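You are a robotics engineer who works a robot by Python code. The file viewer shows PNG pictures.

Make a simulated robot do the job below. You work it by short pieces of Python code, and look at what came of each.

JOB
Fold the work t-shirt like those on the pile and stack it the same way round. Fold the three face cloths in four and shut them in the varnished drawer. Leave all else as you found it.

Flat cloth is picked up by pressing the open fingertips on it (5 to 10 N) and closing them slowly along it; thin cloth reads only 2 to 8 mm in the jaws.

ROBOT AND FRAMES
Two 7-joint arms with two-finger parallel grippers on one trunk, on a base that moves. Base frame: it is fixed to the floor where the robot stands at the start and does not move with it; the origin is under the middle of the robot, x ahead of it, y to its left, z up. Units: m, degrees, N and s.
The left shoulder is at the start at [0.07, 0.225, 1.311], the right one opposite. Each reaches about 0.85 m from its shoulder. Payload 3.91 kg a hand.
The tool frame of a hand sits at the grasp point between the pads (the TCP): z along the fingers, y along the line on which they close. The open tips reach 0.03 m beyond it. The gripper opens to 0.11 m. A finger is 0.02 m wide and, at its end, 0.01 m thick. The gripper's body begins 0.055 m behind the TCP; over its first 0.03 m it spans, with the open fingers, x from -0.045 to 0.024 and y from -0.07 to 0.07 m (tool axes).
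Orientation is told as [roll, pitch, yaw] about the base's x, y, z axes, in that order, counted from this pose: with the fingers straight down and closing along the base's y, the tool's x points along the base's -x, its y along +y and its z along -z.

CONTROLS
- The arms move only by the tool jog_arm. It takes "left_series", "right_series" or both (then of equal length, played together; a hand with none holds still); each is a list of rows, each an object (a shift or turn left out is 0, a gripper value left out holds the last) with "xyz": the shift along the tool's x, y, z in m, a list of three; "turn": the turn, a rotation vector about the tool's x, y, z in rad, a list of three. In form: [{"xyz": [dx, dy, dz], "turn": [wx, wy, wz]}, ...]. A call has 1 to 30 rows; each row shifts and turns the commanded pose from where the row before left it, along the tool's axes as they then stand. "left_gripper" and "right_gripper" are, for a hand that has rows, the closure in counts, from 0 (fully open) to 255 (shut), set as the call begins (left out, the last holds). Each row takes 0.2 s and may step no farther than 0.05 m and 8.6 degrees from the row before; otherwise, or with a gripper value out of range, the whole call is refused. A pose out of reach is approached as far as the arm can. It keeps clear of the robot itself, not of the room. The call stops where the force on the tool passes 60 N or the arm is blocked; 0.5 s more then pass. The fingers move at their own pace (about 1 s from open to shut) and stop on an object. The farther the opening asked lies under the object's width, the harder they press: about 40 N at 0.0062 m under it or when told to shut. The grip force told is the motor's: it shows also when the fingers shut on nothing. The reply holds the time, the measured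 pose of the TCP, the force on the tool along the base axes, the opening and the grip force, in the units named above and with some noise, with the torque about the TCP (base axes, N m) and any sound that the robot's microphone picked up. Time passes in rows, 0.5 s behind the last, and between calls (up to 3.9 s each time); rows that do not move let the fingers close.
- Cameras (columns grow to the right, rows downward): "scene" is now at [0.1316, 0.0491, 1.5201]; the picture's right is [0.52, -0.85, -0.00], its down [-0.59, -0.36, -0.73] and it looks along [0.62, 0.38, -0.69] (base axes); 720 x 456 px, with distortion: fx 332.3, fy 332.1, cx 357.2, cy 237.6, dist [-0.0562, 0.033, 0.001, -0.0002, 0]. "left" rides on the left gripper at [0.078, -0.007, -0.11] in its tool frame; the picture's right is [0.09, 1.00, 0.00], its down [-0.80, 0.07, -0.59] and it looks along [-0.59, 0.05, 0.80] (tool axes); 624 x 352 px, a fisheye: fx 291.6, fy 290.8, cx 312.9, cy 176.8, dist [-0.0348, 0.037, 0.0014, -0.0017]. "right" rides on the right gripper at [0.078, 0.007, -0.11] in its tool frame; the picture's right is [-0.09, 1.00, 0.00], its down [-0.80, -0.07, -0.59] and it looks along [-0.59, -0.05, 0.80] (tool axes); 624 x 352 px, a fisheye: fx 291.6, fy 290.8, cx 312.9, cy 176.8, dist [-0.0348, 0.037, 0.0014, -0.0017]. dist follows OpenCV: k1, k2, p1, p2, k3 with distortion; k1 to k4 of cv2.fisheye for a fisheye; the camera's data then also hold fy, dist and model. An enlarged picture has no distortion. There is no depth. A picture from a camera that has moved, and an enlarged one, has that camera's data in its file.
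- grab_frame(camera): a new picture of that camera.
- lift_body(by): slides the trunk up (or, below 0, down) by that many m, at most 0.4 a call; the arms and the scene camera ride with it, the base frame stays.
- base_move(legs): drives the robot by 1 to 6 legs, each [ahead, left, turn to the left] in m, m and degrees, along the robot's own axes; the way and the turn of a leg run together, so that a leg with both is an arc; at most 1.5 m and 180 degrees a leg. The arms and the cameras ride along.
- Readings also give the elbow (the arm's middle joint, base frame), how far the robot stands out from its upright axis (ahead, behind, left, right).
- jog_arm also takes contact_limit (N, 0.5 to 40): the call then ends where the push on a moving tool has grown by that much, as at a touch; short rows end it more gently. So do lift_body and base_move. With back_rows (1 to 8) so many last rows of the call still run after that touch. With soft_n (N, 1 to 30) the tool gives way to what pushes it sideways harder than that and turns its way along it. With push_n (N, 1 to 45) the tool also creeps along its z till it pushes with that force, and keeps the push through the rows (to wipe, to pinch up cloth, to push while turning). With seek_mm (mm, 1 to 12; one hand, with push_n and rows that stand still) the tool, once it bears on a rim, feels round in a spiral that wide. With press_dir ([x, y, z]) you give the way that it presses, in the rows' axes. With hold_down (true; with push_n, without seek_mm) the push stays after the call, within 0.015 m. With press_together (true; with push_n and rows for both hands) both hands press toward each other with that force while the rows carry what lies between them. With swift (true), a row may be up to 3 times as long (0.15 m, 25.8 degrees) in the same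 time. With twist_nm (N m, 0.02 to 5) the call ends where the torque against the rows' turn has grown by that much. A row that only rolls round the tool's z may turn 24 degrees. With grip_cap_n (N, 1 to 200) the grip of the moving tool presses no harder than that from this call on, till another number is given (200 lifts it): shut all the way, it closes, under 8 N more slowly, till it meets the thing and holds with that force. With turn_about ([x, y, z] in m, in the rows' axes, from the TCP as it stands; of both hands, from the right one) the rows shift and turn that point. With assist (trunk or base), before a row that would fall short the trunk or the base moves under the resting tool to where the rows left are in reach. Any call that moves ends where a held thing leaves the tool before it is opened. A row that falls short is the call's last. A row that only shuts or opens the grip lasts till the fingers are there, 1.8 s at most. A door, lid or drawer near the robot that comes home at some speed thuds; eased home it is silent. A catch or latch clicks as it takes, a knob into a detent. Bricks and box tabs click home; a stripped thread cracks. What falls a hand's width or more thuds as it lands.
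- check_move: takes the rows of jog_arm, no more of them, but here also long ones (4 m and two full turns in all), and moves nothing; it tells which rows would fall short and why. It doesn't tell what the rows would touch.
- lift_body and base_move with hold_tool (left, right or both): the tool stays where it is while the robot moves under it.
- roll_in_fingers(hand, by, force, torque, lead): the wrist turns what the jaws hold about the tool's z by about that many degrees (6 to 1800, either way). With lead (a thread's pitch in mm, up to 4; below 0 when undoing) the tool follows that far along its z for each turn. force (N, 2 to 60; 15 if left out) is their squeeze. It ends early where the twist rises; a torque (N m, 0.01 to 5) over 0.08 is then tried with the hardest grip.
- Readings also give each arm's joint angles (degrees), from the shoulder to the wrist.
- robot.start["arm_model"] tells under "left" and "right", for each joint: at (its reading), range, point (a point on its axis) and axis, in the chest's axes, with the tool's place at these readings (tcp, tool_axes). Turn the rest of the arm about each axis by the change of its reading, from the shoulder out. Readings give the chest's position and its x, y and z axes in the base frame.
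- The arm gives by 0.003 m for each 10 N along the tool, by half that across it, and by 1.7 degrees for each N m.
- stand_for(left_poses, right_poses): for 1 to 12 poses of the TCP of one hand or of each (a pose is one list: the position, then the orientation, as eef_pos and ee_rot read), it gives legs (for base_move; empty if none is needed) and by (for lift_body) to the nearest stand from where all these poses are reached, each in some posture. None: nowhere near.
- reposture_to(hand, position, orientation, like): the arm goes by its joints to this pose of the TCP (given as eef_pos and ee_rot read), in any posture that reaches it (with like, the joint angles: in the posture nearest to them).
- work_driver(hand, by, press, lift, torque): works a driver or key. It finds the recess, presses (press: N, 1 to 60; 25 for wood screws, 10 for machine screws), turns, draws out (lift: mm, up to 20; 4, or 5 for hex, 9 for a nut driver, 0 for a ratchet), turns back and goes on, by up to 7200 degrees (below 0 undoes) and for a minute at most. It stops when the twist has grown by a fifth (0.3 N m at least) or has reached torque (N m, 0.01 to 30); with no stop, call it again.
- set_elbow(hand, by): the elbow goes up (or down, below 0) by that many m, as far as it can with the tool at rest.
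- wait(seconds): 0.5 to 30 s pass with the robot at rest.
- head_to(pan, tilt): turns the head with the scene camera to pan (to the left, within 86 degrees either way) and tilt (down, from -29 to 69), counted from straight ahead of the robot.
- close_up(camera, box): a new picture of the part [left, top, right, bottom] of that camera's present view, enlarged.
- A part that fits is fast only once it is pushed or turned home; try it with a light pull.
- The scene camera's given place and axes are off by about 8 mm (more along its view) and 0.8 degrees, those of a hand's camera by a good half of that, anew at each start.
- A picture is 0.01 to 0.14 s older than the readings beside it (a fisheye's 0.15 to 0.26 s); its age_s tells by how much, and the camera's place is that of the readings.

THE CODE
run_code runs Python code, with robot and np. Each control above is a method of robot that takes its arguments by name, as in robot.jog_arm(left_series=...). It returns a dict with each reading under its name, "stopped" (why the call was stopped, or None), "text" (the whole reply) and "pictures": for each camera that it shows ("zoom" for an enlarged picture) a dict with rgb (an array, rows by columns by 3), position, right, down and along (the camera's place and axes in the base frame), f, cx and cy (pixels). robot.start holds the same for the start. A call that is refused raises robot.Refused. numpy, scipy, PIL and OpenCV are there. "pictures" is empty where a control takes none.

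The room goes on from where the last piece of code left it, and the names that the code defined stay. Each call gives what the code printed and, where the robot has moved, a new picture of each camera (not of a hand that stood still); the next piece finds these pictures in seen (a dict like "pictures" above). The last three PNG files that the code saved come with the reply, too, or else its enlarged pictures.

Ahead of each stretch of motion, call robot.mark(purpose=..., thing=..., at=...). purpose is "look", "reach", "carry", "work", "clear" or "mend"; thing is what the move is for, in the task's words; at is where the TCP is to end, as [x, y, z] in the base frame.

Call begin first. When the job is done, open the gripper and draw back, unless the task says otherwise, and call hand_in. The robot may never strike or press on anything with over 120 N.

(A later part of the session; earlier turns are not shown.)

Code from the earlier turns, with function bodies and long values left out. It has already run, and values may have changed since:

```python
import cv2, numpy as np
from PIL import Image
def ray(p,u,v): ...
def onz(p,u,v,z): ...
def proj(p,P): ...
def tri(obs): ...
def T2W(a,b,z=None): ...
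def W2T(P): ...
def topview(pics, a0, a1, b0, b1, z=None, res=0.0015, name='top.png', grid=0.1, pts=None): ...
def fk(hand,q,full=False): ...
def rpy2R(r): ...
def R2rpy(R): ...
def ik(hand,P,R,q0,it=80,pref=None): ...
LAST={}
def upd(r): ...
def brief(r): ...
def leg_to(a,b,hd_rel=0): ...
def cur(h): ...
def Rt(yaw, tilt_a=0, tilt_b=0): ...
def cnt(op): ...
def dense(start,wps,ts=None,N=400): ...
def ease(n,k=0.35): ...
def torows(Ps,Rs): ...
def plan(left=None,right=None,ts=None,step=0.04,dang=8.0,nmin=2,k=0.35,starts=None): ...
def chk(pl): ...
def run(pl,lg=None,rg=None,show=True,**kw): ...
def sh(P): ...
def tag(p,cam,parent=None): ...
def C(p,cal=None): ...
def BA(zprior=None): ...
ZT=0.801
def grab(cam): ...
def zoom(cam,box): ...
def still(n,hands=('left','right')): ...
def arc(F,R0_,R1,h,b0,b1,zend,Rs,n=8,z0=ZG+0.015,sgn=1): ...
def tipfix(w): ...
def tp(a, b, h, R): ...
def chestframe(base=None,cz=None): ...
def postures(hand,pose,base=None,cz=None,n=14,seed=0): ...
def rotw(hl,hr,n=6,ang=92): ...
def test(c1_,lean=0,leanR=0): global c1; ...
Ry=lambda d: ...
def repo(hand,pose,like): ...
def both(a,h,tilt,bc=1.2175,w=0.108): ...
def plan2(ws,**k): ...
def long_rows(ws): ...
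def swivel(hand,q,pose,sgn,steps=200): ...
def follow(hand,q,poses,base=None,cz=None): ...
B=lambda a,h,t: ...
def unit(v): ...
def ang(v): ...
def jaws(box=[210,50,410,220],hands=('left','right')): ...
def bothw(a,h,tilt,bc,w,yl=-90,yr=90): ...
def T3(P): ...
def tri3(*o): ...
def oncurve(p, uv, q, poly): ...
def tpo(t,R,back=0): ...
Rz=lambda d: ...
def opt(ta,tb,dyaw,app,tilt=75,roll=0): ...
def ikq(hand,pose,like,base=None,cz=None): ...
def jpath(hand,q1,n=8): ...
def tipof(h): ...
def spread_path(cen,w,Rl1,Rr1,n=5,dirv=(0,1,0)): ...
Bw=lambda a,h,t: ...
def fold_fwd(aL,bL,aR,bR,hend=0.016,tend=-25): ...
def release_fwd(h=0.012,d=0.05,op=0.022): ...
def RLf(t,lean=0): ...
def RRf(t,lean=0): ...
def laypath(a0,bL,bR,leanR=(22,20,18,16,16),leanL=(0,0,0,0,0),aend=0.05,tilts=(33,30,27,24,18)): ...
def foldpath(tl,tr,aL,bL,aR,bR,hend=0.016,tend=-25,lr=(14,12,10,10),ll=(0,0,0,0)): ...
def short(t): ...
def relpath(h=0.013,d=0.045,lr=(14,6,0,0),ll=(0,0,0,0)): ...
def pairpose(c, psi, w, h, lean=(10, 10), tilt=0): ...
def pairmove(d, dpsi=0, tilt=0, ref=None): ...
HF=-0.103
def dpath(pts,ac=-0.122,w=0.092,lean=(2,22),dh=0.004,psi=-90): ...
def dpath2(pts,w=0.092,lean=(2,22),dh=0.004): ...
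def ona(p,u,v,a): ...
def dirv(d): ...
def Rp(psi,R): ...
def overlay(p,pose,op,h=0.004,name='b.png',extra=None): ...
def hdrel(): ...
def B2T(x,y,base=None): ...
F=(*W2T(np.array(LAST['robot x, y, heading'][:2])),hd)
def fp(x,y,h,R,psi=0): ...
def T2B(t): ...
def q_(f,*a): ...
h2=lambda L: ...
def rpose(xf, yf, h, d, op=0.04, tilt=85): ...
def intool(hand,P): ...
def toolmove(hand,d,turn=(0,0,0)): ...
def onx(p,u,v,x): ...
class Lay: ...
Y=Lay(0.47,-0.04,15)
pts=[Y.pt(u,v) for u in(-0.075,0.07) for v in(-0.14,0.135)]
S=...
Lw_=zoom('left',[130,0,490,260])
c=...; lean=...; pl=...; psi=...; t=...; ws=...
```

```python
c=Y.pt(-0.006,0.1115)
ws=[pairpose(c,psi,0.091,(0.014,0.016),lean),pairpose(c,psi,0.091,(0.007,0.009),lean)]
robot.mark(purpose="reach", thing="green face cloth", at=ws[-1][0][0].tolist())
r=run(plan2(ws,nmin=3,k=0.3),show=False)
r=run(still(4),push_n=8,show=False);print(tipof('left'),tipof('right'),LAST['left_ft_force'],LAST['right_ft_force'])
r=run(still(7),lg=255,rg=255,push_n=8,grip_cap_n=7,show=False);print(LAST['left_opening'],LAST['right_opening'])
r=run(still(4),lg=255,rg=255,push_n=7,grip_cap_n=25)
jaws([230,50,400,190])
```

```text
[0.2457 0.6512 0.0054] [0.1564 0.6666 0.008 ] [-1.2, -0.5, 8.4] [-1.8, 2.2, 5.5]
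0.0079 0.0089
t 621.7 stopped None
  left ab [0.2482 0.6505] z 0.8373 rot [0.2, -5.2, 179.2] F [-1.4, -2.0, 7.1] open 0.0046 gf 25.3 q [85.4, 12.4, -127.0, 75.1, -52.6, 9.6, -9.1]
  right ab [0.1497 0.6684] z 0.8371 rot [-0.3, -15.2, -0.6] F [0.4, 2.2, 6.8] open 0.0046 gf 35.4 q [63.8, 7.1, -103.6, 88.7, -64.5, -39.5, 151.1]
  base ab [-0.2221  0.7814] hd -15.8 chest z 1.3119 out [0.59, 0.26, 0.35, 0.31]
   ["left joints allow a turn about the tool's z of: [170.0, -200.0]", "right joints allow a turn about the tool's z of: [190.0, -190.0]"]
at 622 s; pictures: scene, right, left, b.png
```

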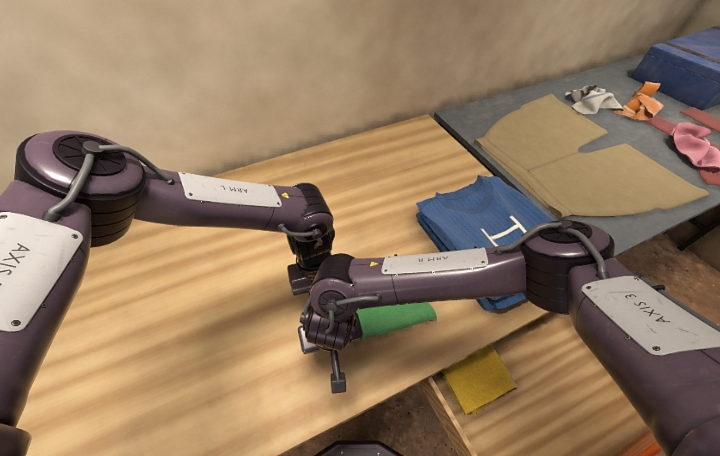

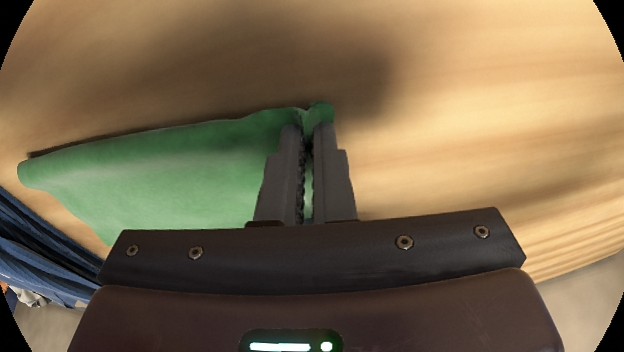

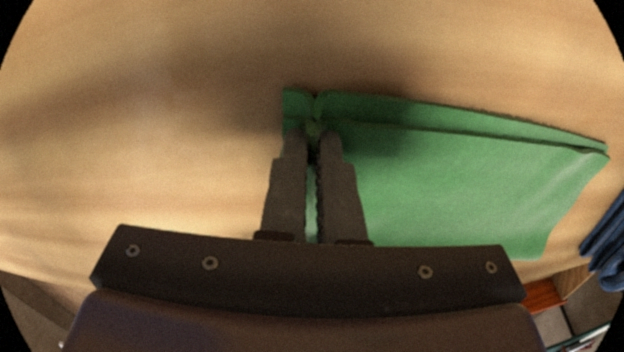

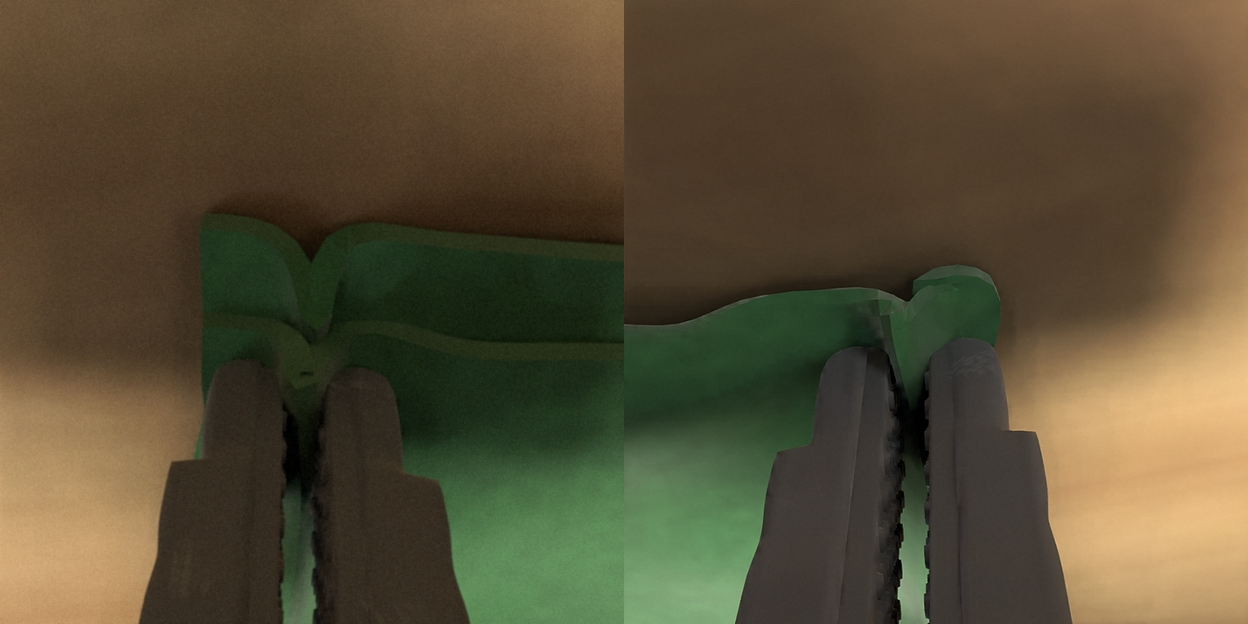

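```python
def Ldir(u,v,h): d=u*dirv(Y.psi)+v*dirv(Y.psi+90);return (d[0],d[1],h)
ws=[pairmove(Ldir(0,-0.003,0.025)),pairmove(Ldir(0,-0.012,0.06))]
pl=plan2(ws,step=0.018,k=0.35);t=robot.check_move(**pl)['text'];print(len(pl['left_series']),short(t))
robot.mark(purpose="carry", thing="green face cloth", at=ws[-1][0][0].tolist())
r=run(pl,grip_cap_n=25);jaws([200,10,440,200])
```

```text
5 every row is in reach
t 623.1 stopped None
  left ab [0.2459 0.6394] z 0.8949 rot [0.0, -5.2, 179.3] F [1.7, -1.0, -0.7] open 0.0043 gf 23.7 q [91.7, 14.2, -123.1, 81.5, -58.3, 11.1, -6.3]
  right ab [0.148  0.6551] z 0.8952 rot [-0.4, -15.0, -0.6] F [0.3, 1.7, -0.9] open 0.0046 gf 24.8 q [67.7, 10.2, -97.5, 97.2, -75.8, -37.6, 158.5]
  base ab [-0.2221  0.7813] hd -15.9 chest z 1.3119 out [0.59, 0.26, 0.36, 0.31]
   ["left joints allow a turn about the tool's z of: [180.0, -190.0]", "right joints allow a turn about the tool's z of: [20.0, -270.0]"]
at 623 s; pictures: scene, right, left, b.png
```

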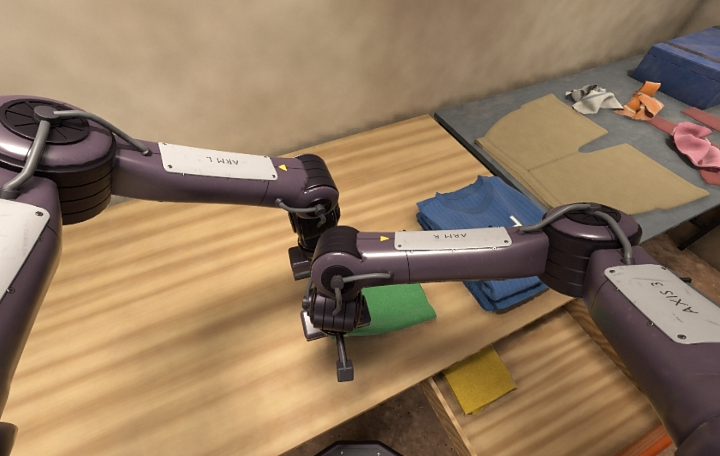

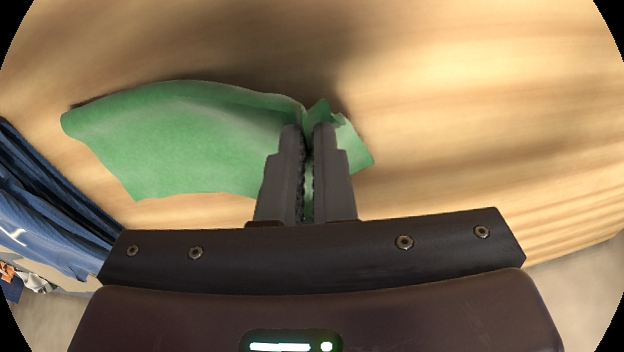

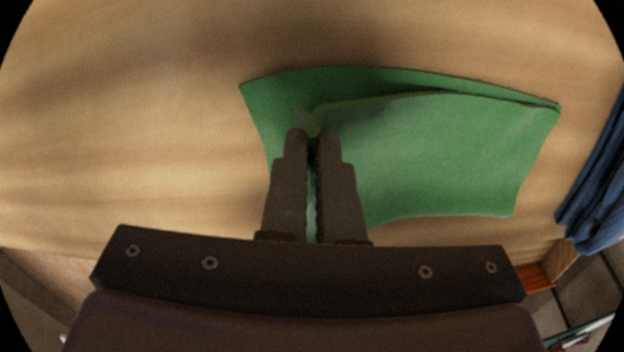

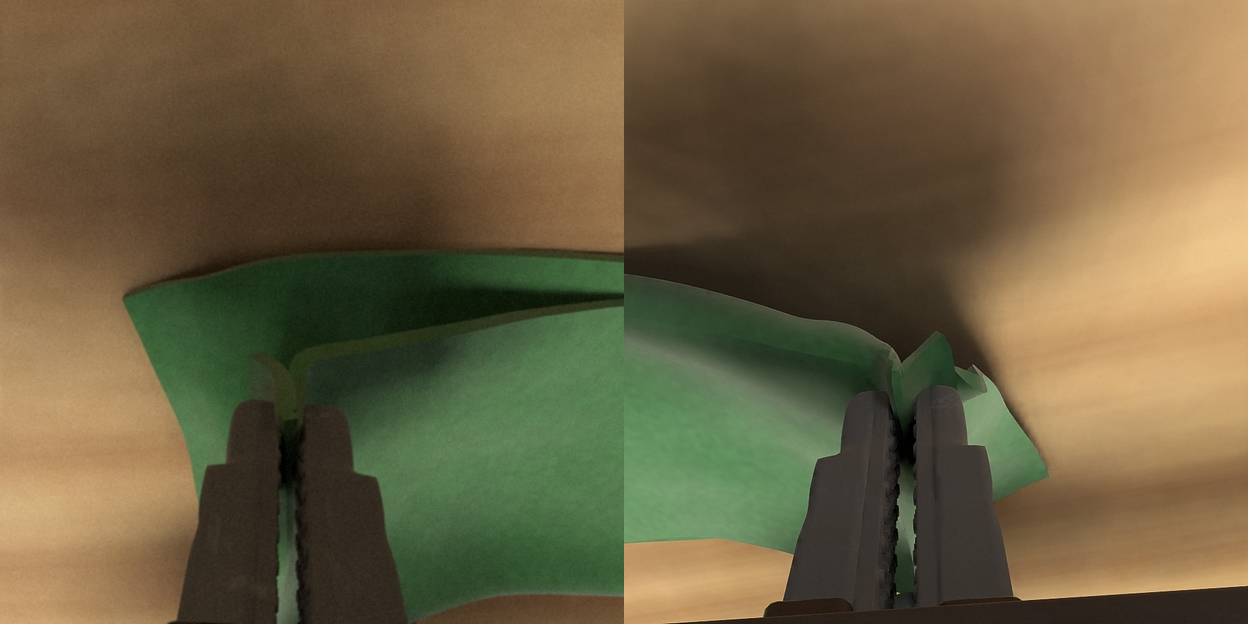

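```python
ws=[pairpose(Y.pt(-0.006,0.106),psi,0.091,(0.03,0.03),lean,-14)]
pl=plan2(ws,nmin=5,k=0.35);t=robot.check_move(**pl)['text'];print(len(pl['left_series']),short(t))
robot.mark(purpose="mend", thing="green face cloth", at=ws[-1][0][0].tolist())
r=run(pl,show=False);jaws([200,10,440,200]);Image.open('b.png').save('a.png')
ws=[pairpose(Y.pt(-0.006,0.107),psi,0.091,(0.034,0.034),lean,-12),pairpose(Y.pt(-0.006,0.112),psi,0.091,(0.042,0.043),lean,0)]
pl=plan2(ws,ts=[0.5,1],nmin=7,k=0.35);r=run(pl,lg=cnt(0.06),rg=cnt(0.06));jaws([130,0,490,240])
```

```text
5 every row is in reach
t 626.7 stopped None
  left ab [0.2488 0.6524] z 0.8733 rot [0.0, -4.9, 179.2] F [0.1, -0.9, -1.1] open 0.0601 gf 0.1 q [90.3, 15.1, -125.3, 81.3, -55.6, 9.9, -7.1]
  right ab [0.1482 0.6689] z 0.8725 rot [0.0, -15.0, -0.6] F [-1.7, 0.6, -0.6] open 0.0604 gf 0.0 q [65.2, 8.2, -98.7, 93.7, -72.5, -39.4, 156.0]
  base ab [-0.2221  0.7814] hd -15.9 chest z 1.3103 out [0.59, 0.26, 0.37, 0.31]
   ["left joints allow a turn about the tool's z of: [180.0, -200.0]", "right joints allow a turn about the tool's z of: [30.0, -240.0]"]
at 627 s; pictures: scene, right, left, a.png, b.png
```

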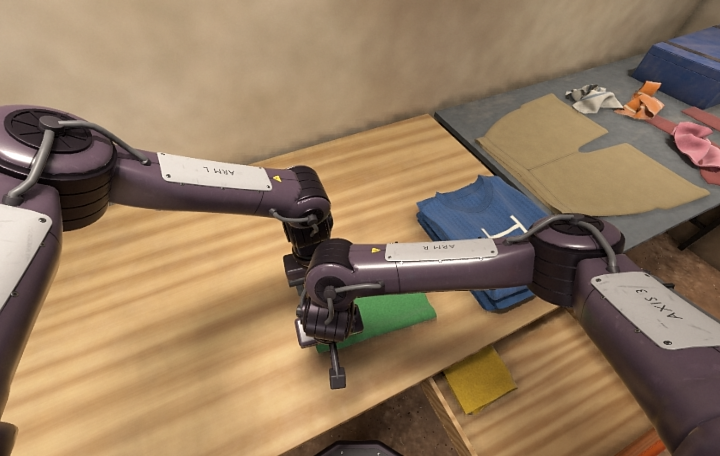

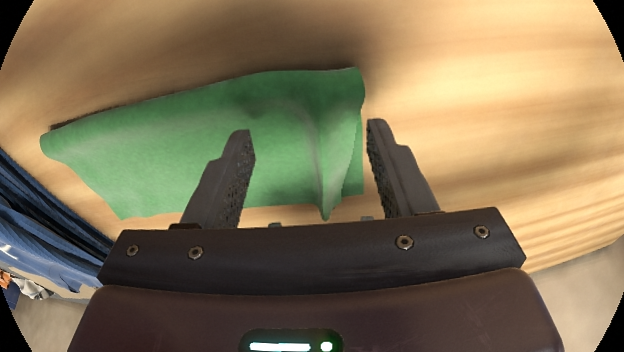

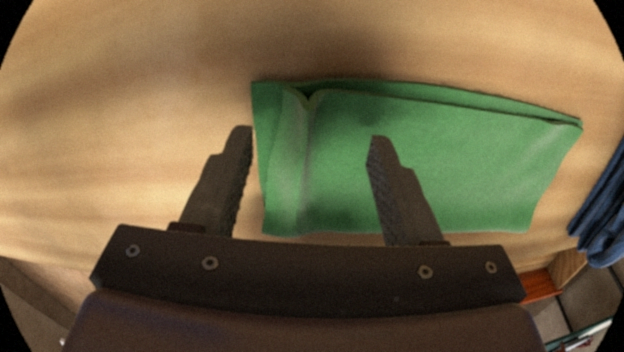

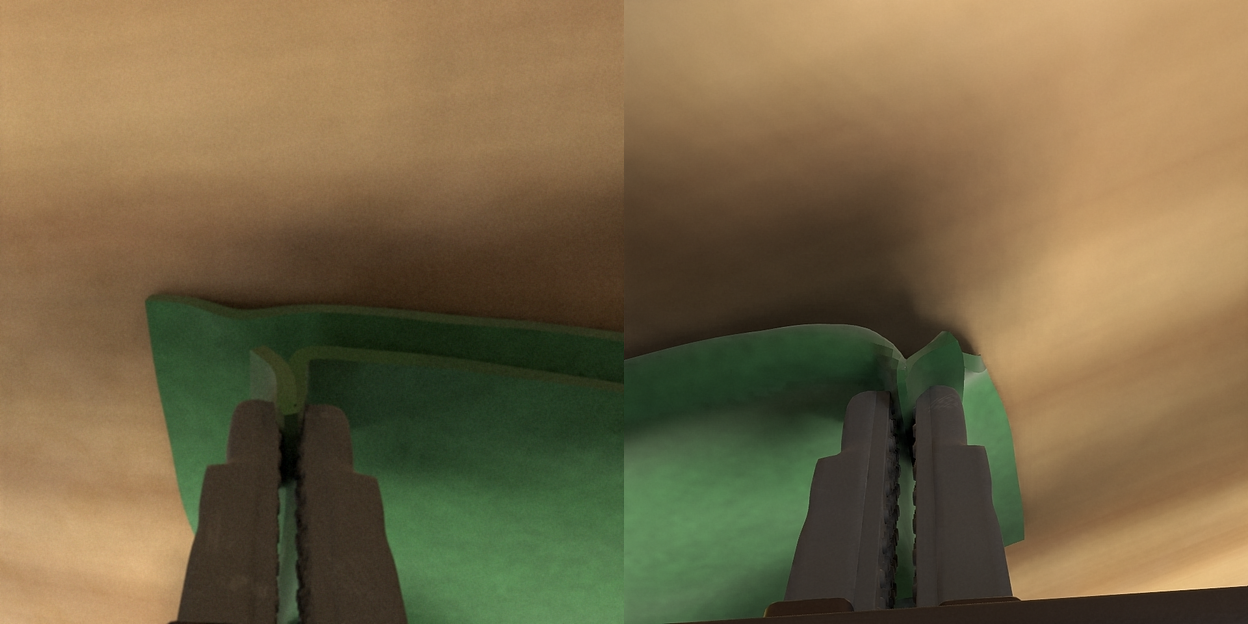

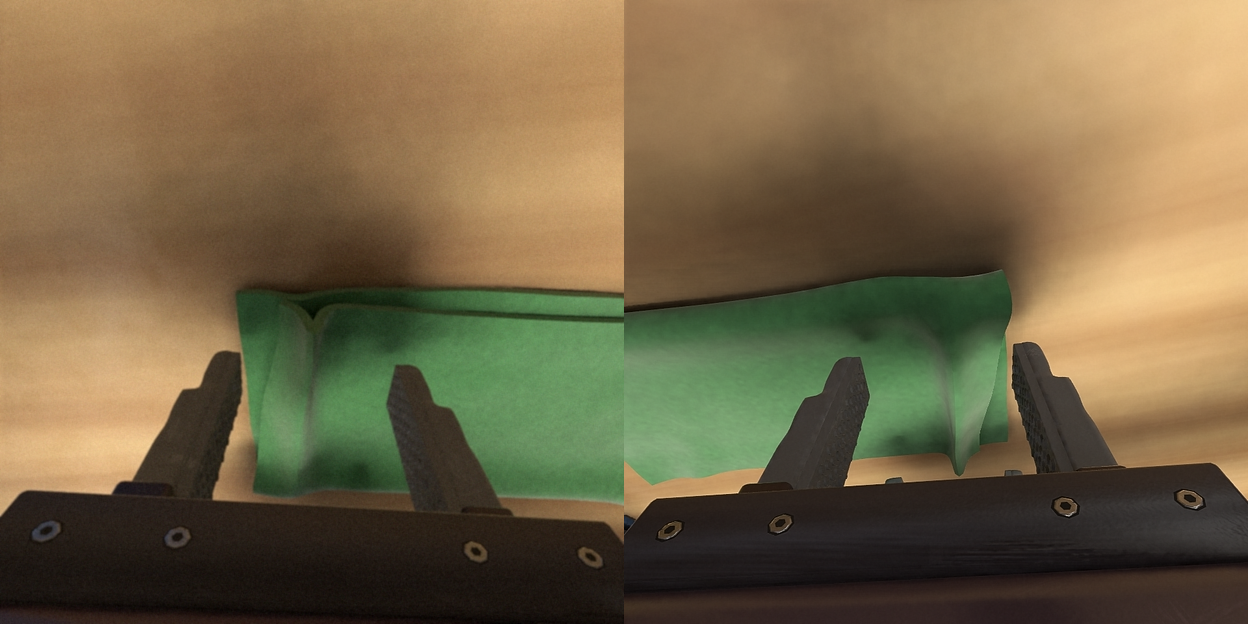

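```python
Lw_=zoom('left',[130,0,490,240]);Rw_=zoom('right',[130,0,490,240])
for n,p,uv,h in[('lower corner',Lw_,(237,293),0.004),('lower edge',Lw_,(243,350),0.004),('top corner',Lw_,(283,298),0.008),('top side',Lw_,(380,308),0.008),('lower side',Lw_,(400,289),0.004),('fold corner',Rw_,(1002-624,272),0.007),('edge',Rw_,(1010-624,310),0.011),('edge2',Rw_,(1006-624,350),0.004),('fold',Rw_,(880-624,278),0.007)]:
    print(n,Y.uv(T3(onz(p,*uv,ZT+h))).round(4))
wq=pairpose(Y.pt(-0.004,0.1155),psi,0.089,(0.007,0.009),lean)
Image.fromarray(np.hstack([overlay(Lw_,wq[0],0.06,name=None),overlay(Rw_,wq[1],0.06,name=None)])).save('b.png')
```

```text
lower corner [0.0547 0.1522 0.004 ]
lower edge [0.0245 0.1507 0.004 ]
top corner [0.056  0.1307 0.008 ]
top side [0.0554 0.0857 0.008 ]
lower side [0.0636 0.0776 0.004 ]
fold corner [-0.0746  0.1426  0.007 ]
edge [-0.0573  0.1465  0.011 ]
edge2 [-0.0266  0.1471  0.004 ]
fold [-0.0769  0.0887  0.007 ]
at 627 s; pictures: b.png
```

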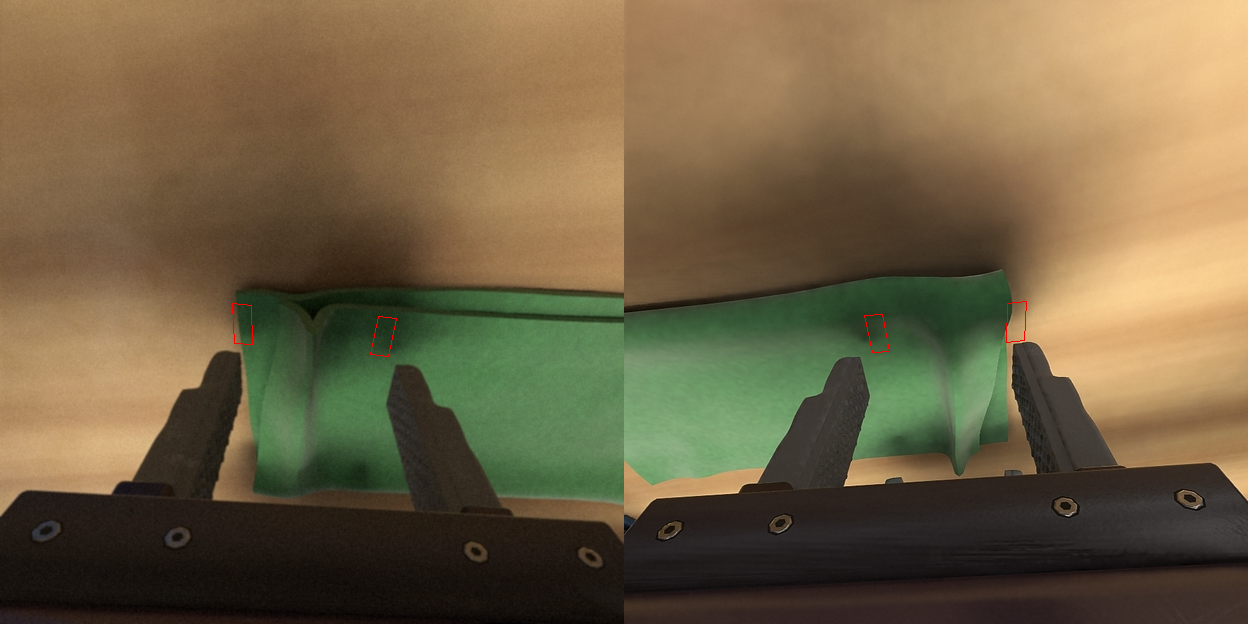

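```python
c=Y.pt(-0.008,0.1125);psi=Y.psi-87
ws=[pairpose(c,psi,0.089,(0.02,0.022),lean),pairpose(c,psi,0.089,(0.007,0.009),lean)]
pl=plan2(ws,nmin=4,k=0.35);t=robot.check_move(**pl)['text'];print(short(t))
robot.mark(purpose="reach", thing="green face cloth", at=ws[-1][0][0].tolist())
r=run(pl,show=False)
r=run(still(4),push_n=9,show=False);print(tipof('left'),tipof('right'),LAST['left_ft_force'],LAST['right_ft_force'])
r=run(still(8),lg=255,rg=255,push_n=9,grip_cap_n=7)
jaws([230,50,400,190])
```

```text
every row is in reach
[0.2428 0.6543 0.0051] [0.1552 0.6665 0.0075] [0.8, 0.4, 6.9] [0.8, 1.5, 6.9]
t 635.4 stopped None
  left ab [0.2445 0.6528] z 0.8357 rot [0.5, -5.0, -177.7] F [-0.2, -2.4, 9.7] open 0.0152 gf 7.3 q [84.8, 13.9, -125.7, 76.5, -52.8, 7.9, -6.4]
  right ab [0.1482 0.6671] z 0.8367 rot [0.3, -15.2, 2.0] F [1.1, -0.6, 11.3] open 0.0182 gf 5.2 q [62.5, 9.0, -101.9, 89.8, -63.6, -40.2, 146.2]
  base ab [-0.2221  0.7814] hd -15.8 chest z 1.3103 out [0.58, 0.26, 0.36, 0.32]
   ["left joints allow a turn about the tool's z of: [180.0, -200.0]", "right joints allow a turn about the tool's z of: [200.0, -350.0]"]
at 635 s; pictures: scene, right, left, b.png
```

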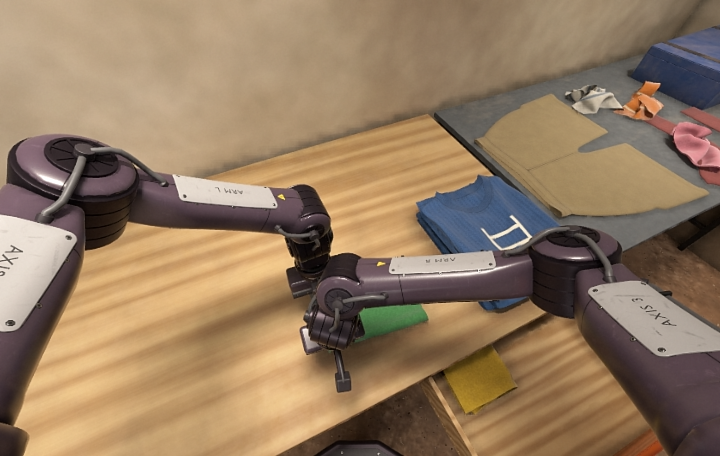

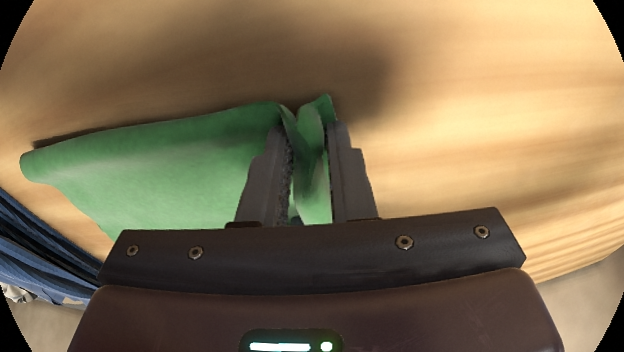

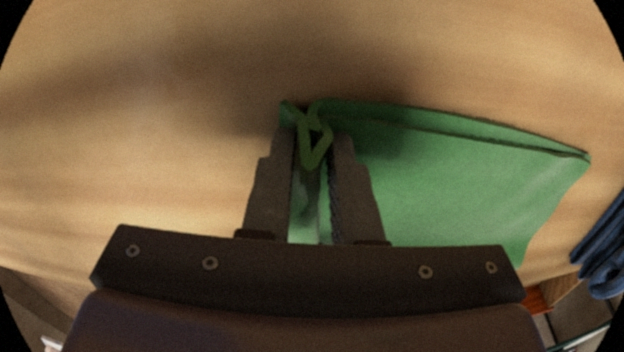

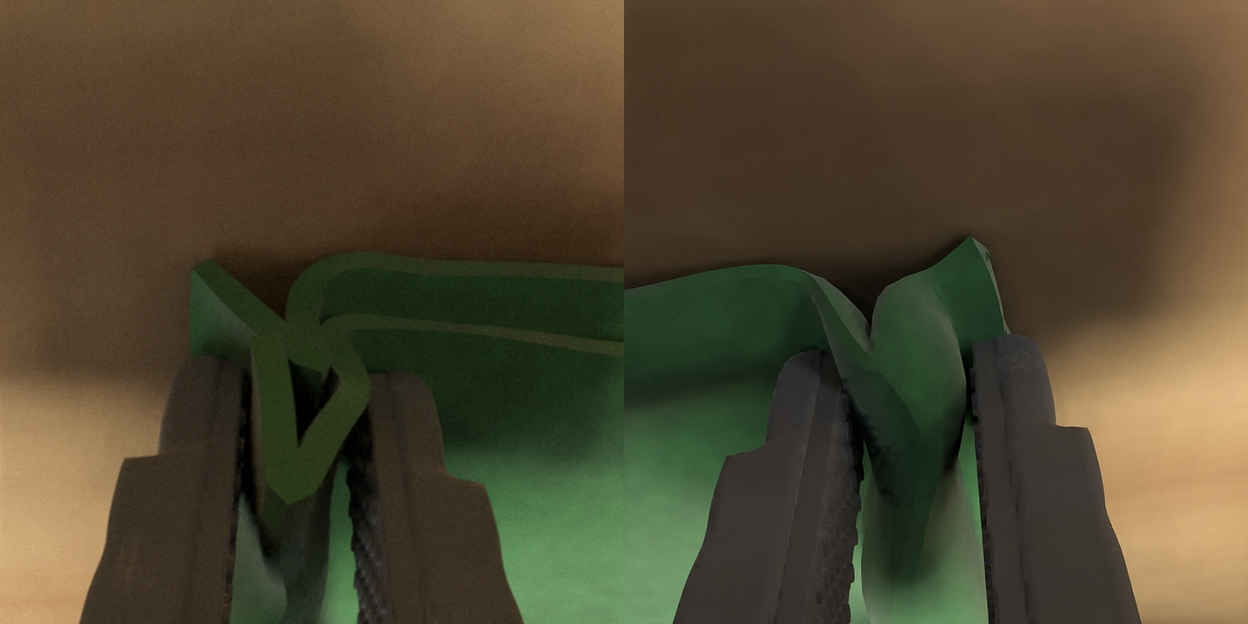

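```python
r=run(still(4),lg=255,rg=255,push_n=7,grip_cap_n=14,show=False);print(LAST['left_opening'],LAST['right_opening'])
ws=[pairmove(Ldir(0,-0.003,0.025)),pairmove(Ldir(0,-0.014,0.065))]
pl=plan2(ws,step=0.018,k=0.35);t=robot.check_move(**pl)['text'];print(len(pl['left_series']),short(t))
robot.mark(purpose="carry", thing="green face cloth", at=ws[-1][0][0].tolist())
r=run(pl);jaws([200,10,440,200])
```

```text
0.0116 0.0112
5 every row is in reach
t 638.0 stopped None
  left ab [0.2427 0.6405] z 0.8972 rot [-0.2, -5.3, -177.7] F [-0.2, -1.1, -1.0] open 0.0086 gf 12.3 q [91.4, 15.2, -121.5, 82.5, -59.6, 10.2, -3.4]
  right ab [0.1459 0.6526] z 0.899 rot [0.2, -15.0, 1.9] F [1.4, 2.0, 0.8] open 0.0096 gf 13.0 q [66.5, 12.2, -95.2, 98.9, -76.2, -38.3, 154.8]
  base ab [-0.2221  0.7814] hd -15.9 chest z 1.3102 out [0.59, 0.26, 0.36, 0.32]
   ["left joints allow a turn about the tool's z of: [180.0, -190.0]", "right joints allow a turn about the tool's z of: [20.0, -290.0]"]
at 638 s; pictures: scene, right, left, b.png
```

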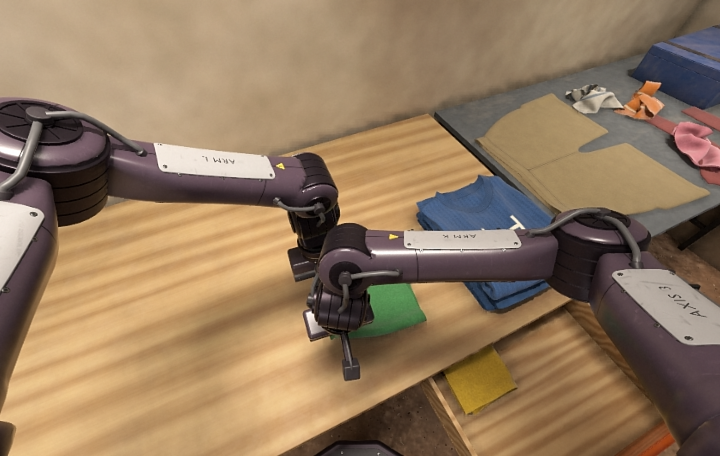

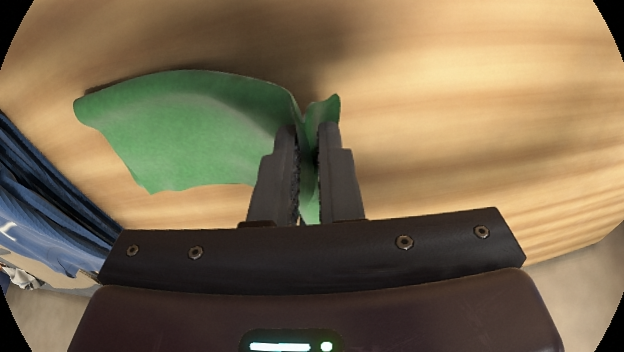

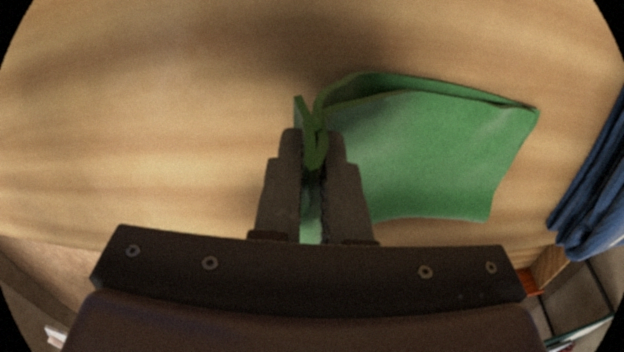

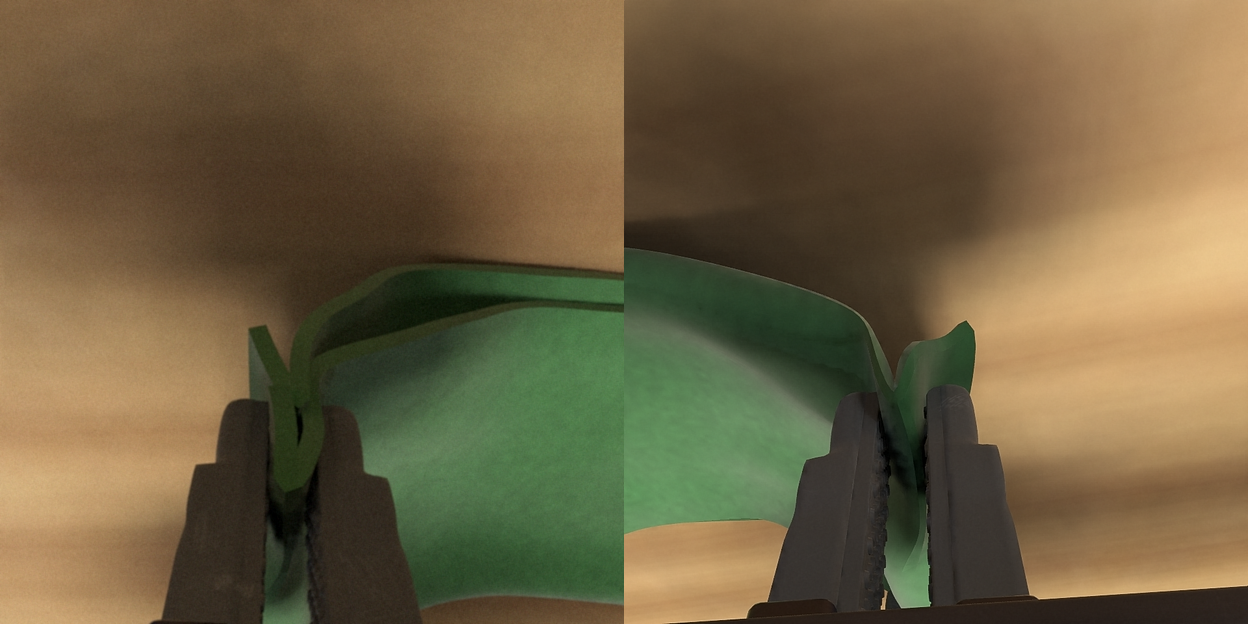

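```python
ws=[pairpose(Y.pt(-0.008,0.07),Y.psi-85,0.089,(0.14,0.142),lean),pairpose(Y.pt(-0.01,0.035),Y.psi-68,0.089,(0.225,0.227),lean),pairpose(B2T(0.45,0,F),F[2]-8,0.089,(0.262,0.264),lean,5)]
pl=plan2(ws,ts=[0.22,0.48,1],step=0.03,k=0.25,dang=6);t=robot.check_move(**pl)['text'];print(len(pl['left_series']),short(t))
if 'every row' in t:
    robot.mark(purpose="carry", thing="green face cloth", at=T2W(-0.125,0.27,1.093).tolist())
    r=run(pl,grip_cap_n=16,show=False);print(LAST['left_opening'],LAST['right_opening'],r['stopped'])
    Image.fromarray(zoom('scene',[290,200,450,330])['rgb']).save('a.png')
    if not r['stopped'] and min(LAST['left_opening'],LAST['right_opening'])>0.0065:
        r=robot.base_move(legs=[leg_to(-0.23,0.71,-82)]);brief(r);print(tipof('left'),tipof('right'))
```

```text
19 every row is in reach
0.0079 0.0083 None
t 645.9 stopped None
  left ab [-0.1068  0.2719] z 1.0931 rot [5.2, -5.0, -170.0] F [-0.5, -0.3, -1.1] open 0.0079 gf 16.5 q [113.3, 26.5, -108.1, 108.9, -69.8, 13.5, 74.8]
  right ab [-0.2053  0.2682] z 1.0938 rot [-5.2, -15.0, 11.9] F [0.2, 1.1, -0.5] open 0.0083 gf 15.1 q [105.4, 36.0, -99.5, 115.6, -68.8, 6.4, 88.5]
  base ab [-0.2277  0.7108] hd -72.0 chest z 1.3089 out [0.51, 0.26, 0.41, 0.45]
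[-0.1093  0.2691  0.2623] [-0.1974  0.2659  0.2639]
at 646 s; pictures: scene, right, left, a.png
```

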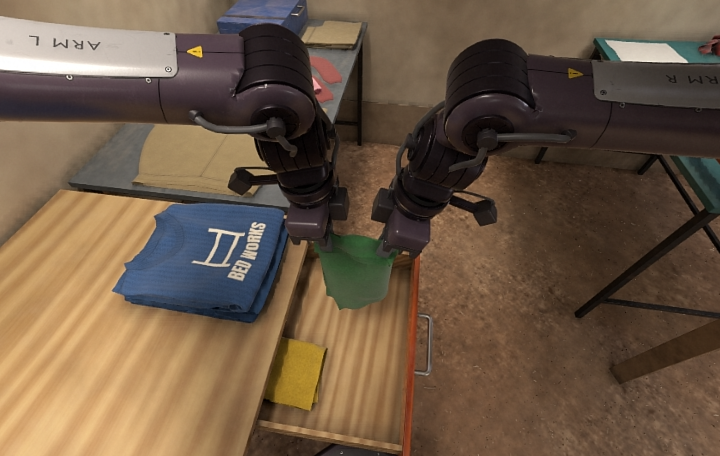

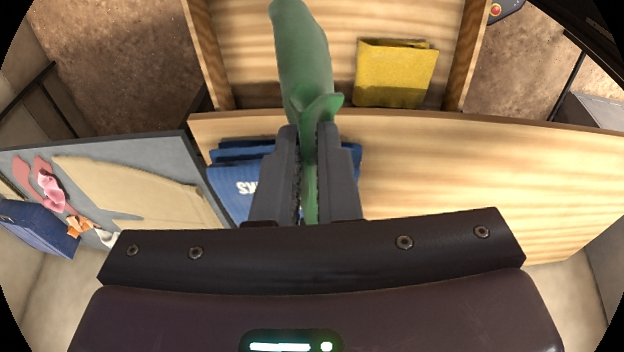

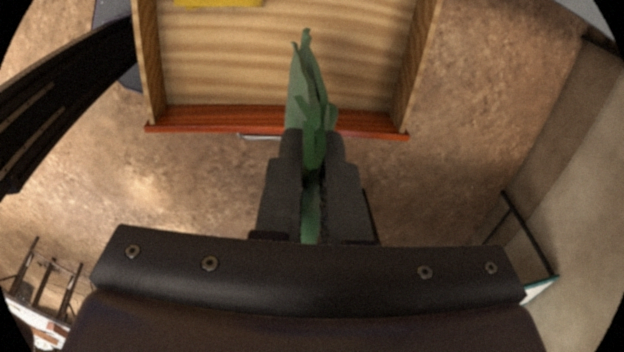

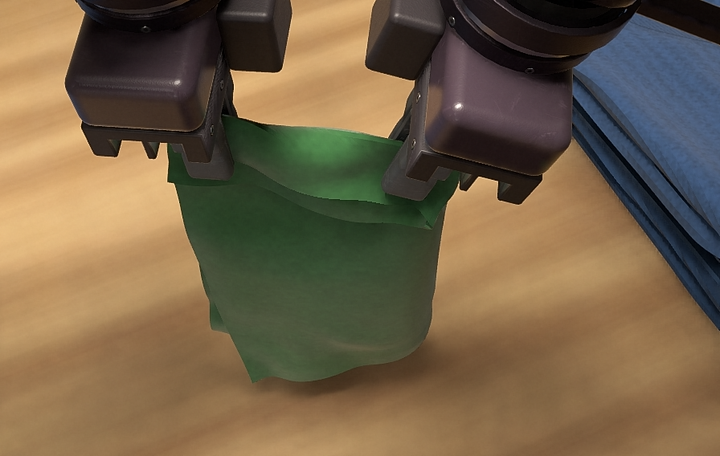

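```python
S=zoom('scene',[300,220,420,320]);Image.fromarray(np.clip(S['rgb']*1.4,0,255).astype(np.uint8)).resize((1440,912),Image.LANCZOS).save('a.png')
Lz_=zoom('left',[240,10,380,150]);Rz_=zoom('right',[230,0,380,150]);Image.fromarray(np.hstack([Lz_['rgb'],Rz_['rgb']])).save('b.png')
topview([grab('scene')],-0.32,0.08,0.03,0.55,res=0.0007,z=ZT+HF+0.01,grid=0.05);
```

```text
at 646 s; pictures: a.png, b.png, top.png
```

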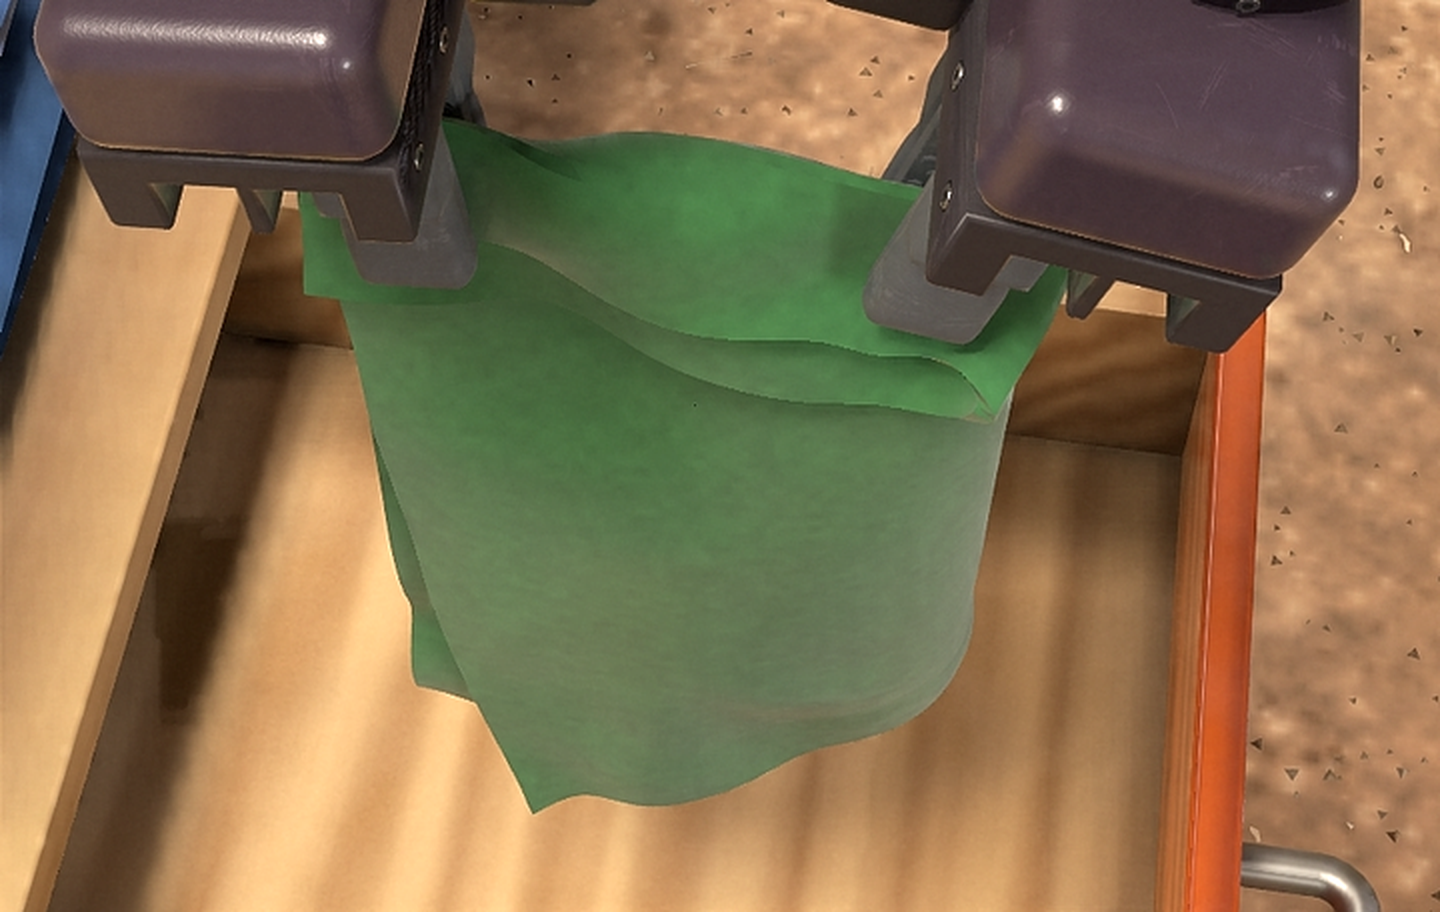

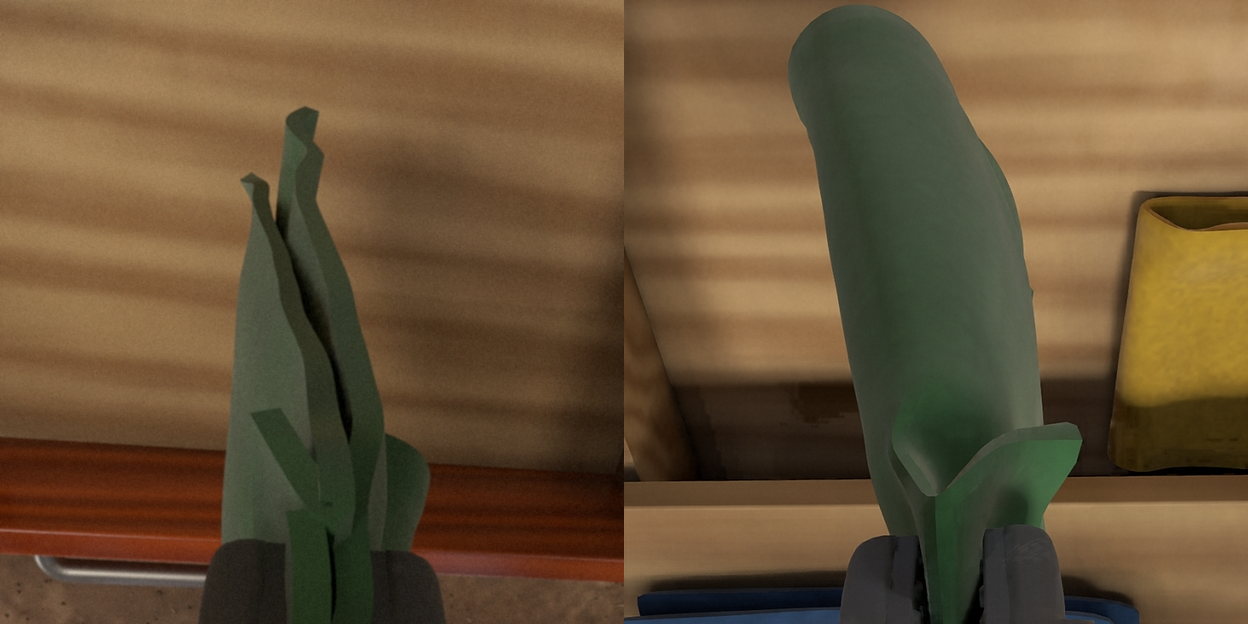

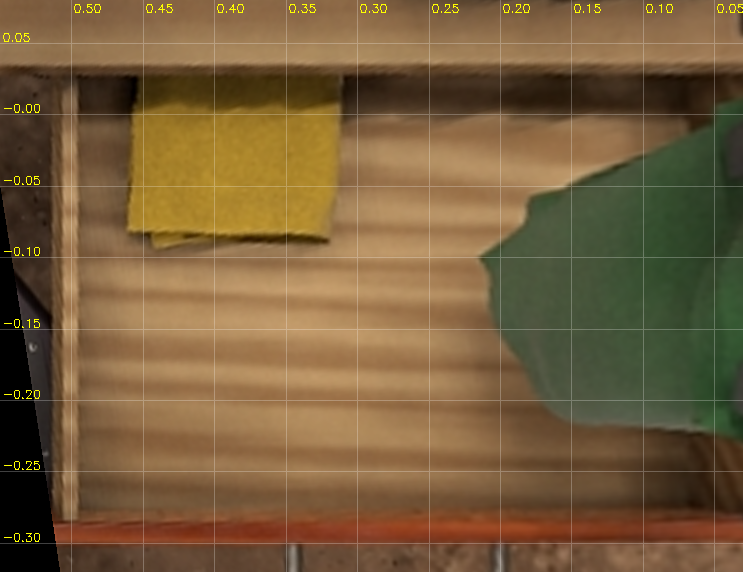

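```python
tri3((S,267,406),(Lz_,242,180));tri3((S,208,342),(Lz_,303,108));tri3((S,470,345),(Rz_,860-624,6));print(tipof('left'),tipof('right'))
```

```text
[-0.118   0.2733  0.0333] err [0.0003 0.0003]
   [-0.0895  0.2603  0.0665] err [0.0009 0.0009]
   [-0.2098  0.219   0.0204] err [0.0009 0.0009]
[-0.1093  0.2691  0.2623] [-0.1974  0.2659  0.2639]
at 646 s; pictures: none, as the robot has not moved
```

```python
G=dict(w=0.089,lean=lean,dh=0.002)
w0=dpath2([(-0.174,0.345,0.355,8,-90)],**G)
robot.mark(purpose="carry", thing="green face cloth", at=(w0[0][0][0]-[0,0,0.095]).tolist())
pl=plan2(w0,step=0.014,k=0.5,nmin=6);t=robot.check_move(**pl)['text'];print(len(pl['left_series']),short(t))
r=run(pl,show=False)
r=robot.lift_body(by=-0.095);brief(r);print(tipof('left')-[0,0,HF],tipof('right')-[0,0,HF])
ws=dpath2([(-0.174,b,H,t,-90) for b,H,t in[(0.337,0.238,9),(0.315,0.21,10),(0.28,0.178,10),(0.235,0.14,8),(0.18,0.097,6),(0.138,0.062,6),(0.11,0.04,8)]],**G)
pl=plan2(ws,step=0.02,k=0.2);t=robot.check_move(**pl)['text'];print(len(pl['left_series']),short(t))
Lz_=zoom('left',[200,0,420,200]);Rz_=zoom('right',[200,0,420,200]);Image.fromarray(np.hstack([Lz_['rgb'],Rz_['rgb']])).save('b.png')
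```

```text
9 every row is in reach
t 650.5 stopped None
  left ab [-0.1281  0.3499] z 0.9879 rot [7.9, -5.1, -171.6] F [-2.1, -0.5, -1.4] open 0.0079 gf 17.1 q [113.0, 28.2, -105.4, 126.2, -69.3, 5.9, 88.6]
  right ab [-0.227   0.3496] z 0.9891 rot [-8.2, -14.8, 11.1] F [2.0, 1.3, -0.8] open 0.0083 gf 15.2 q [105.3, 39.5, -98.4, 134.6, -70.2, -2.1, 103.8]
  base ab [-0.2277  0.7108] hd -72.0 chest z 1.2152 out [0.42, 0.26, 0.42, 0.47]
[-0.1307  0.3458  0.2603] [-0.2193  0.3456  0.2624]
20 every row is in reach
at 651 s; pictures: scene, right, left, b.png
```

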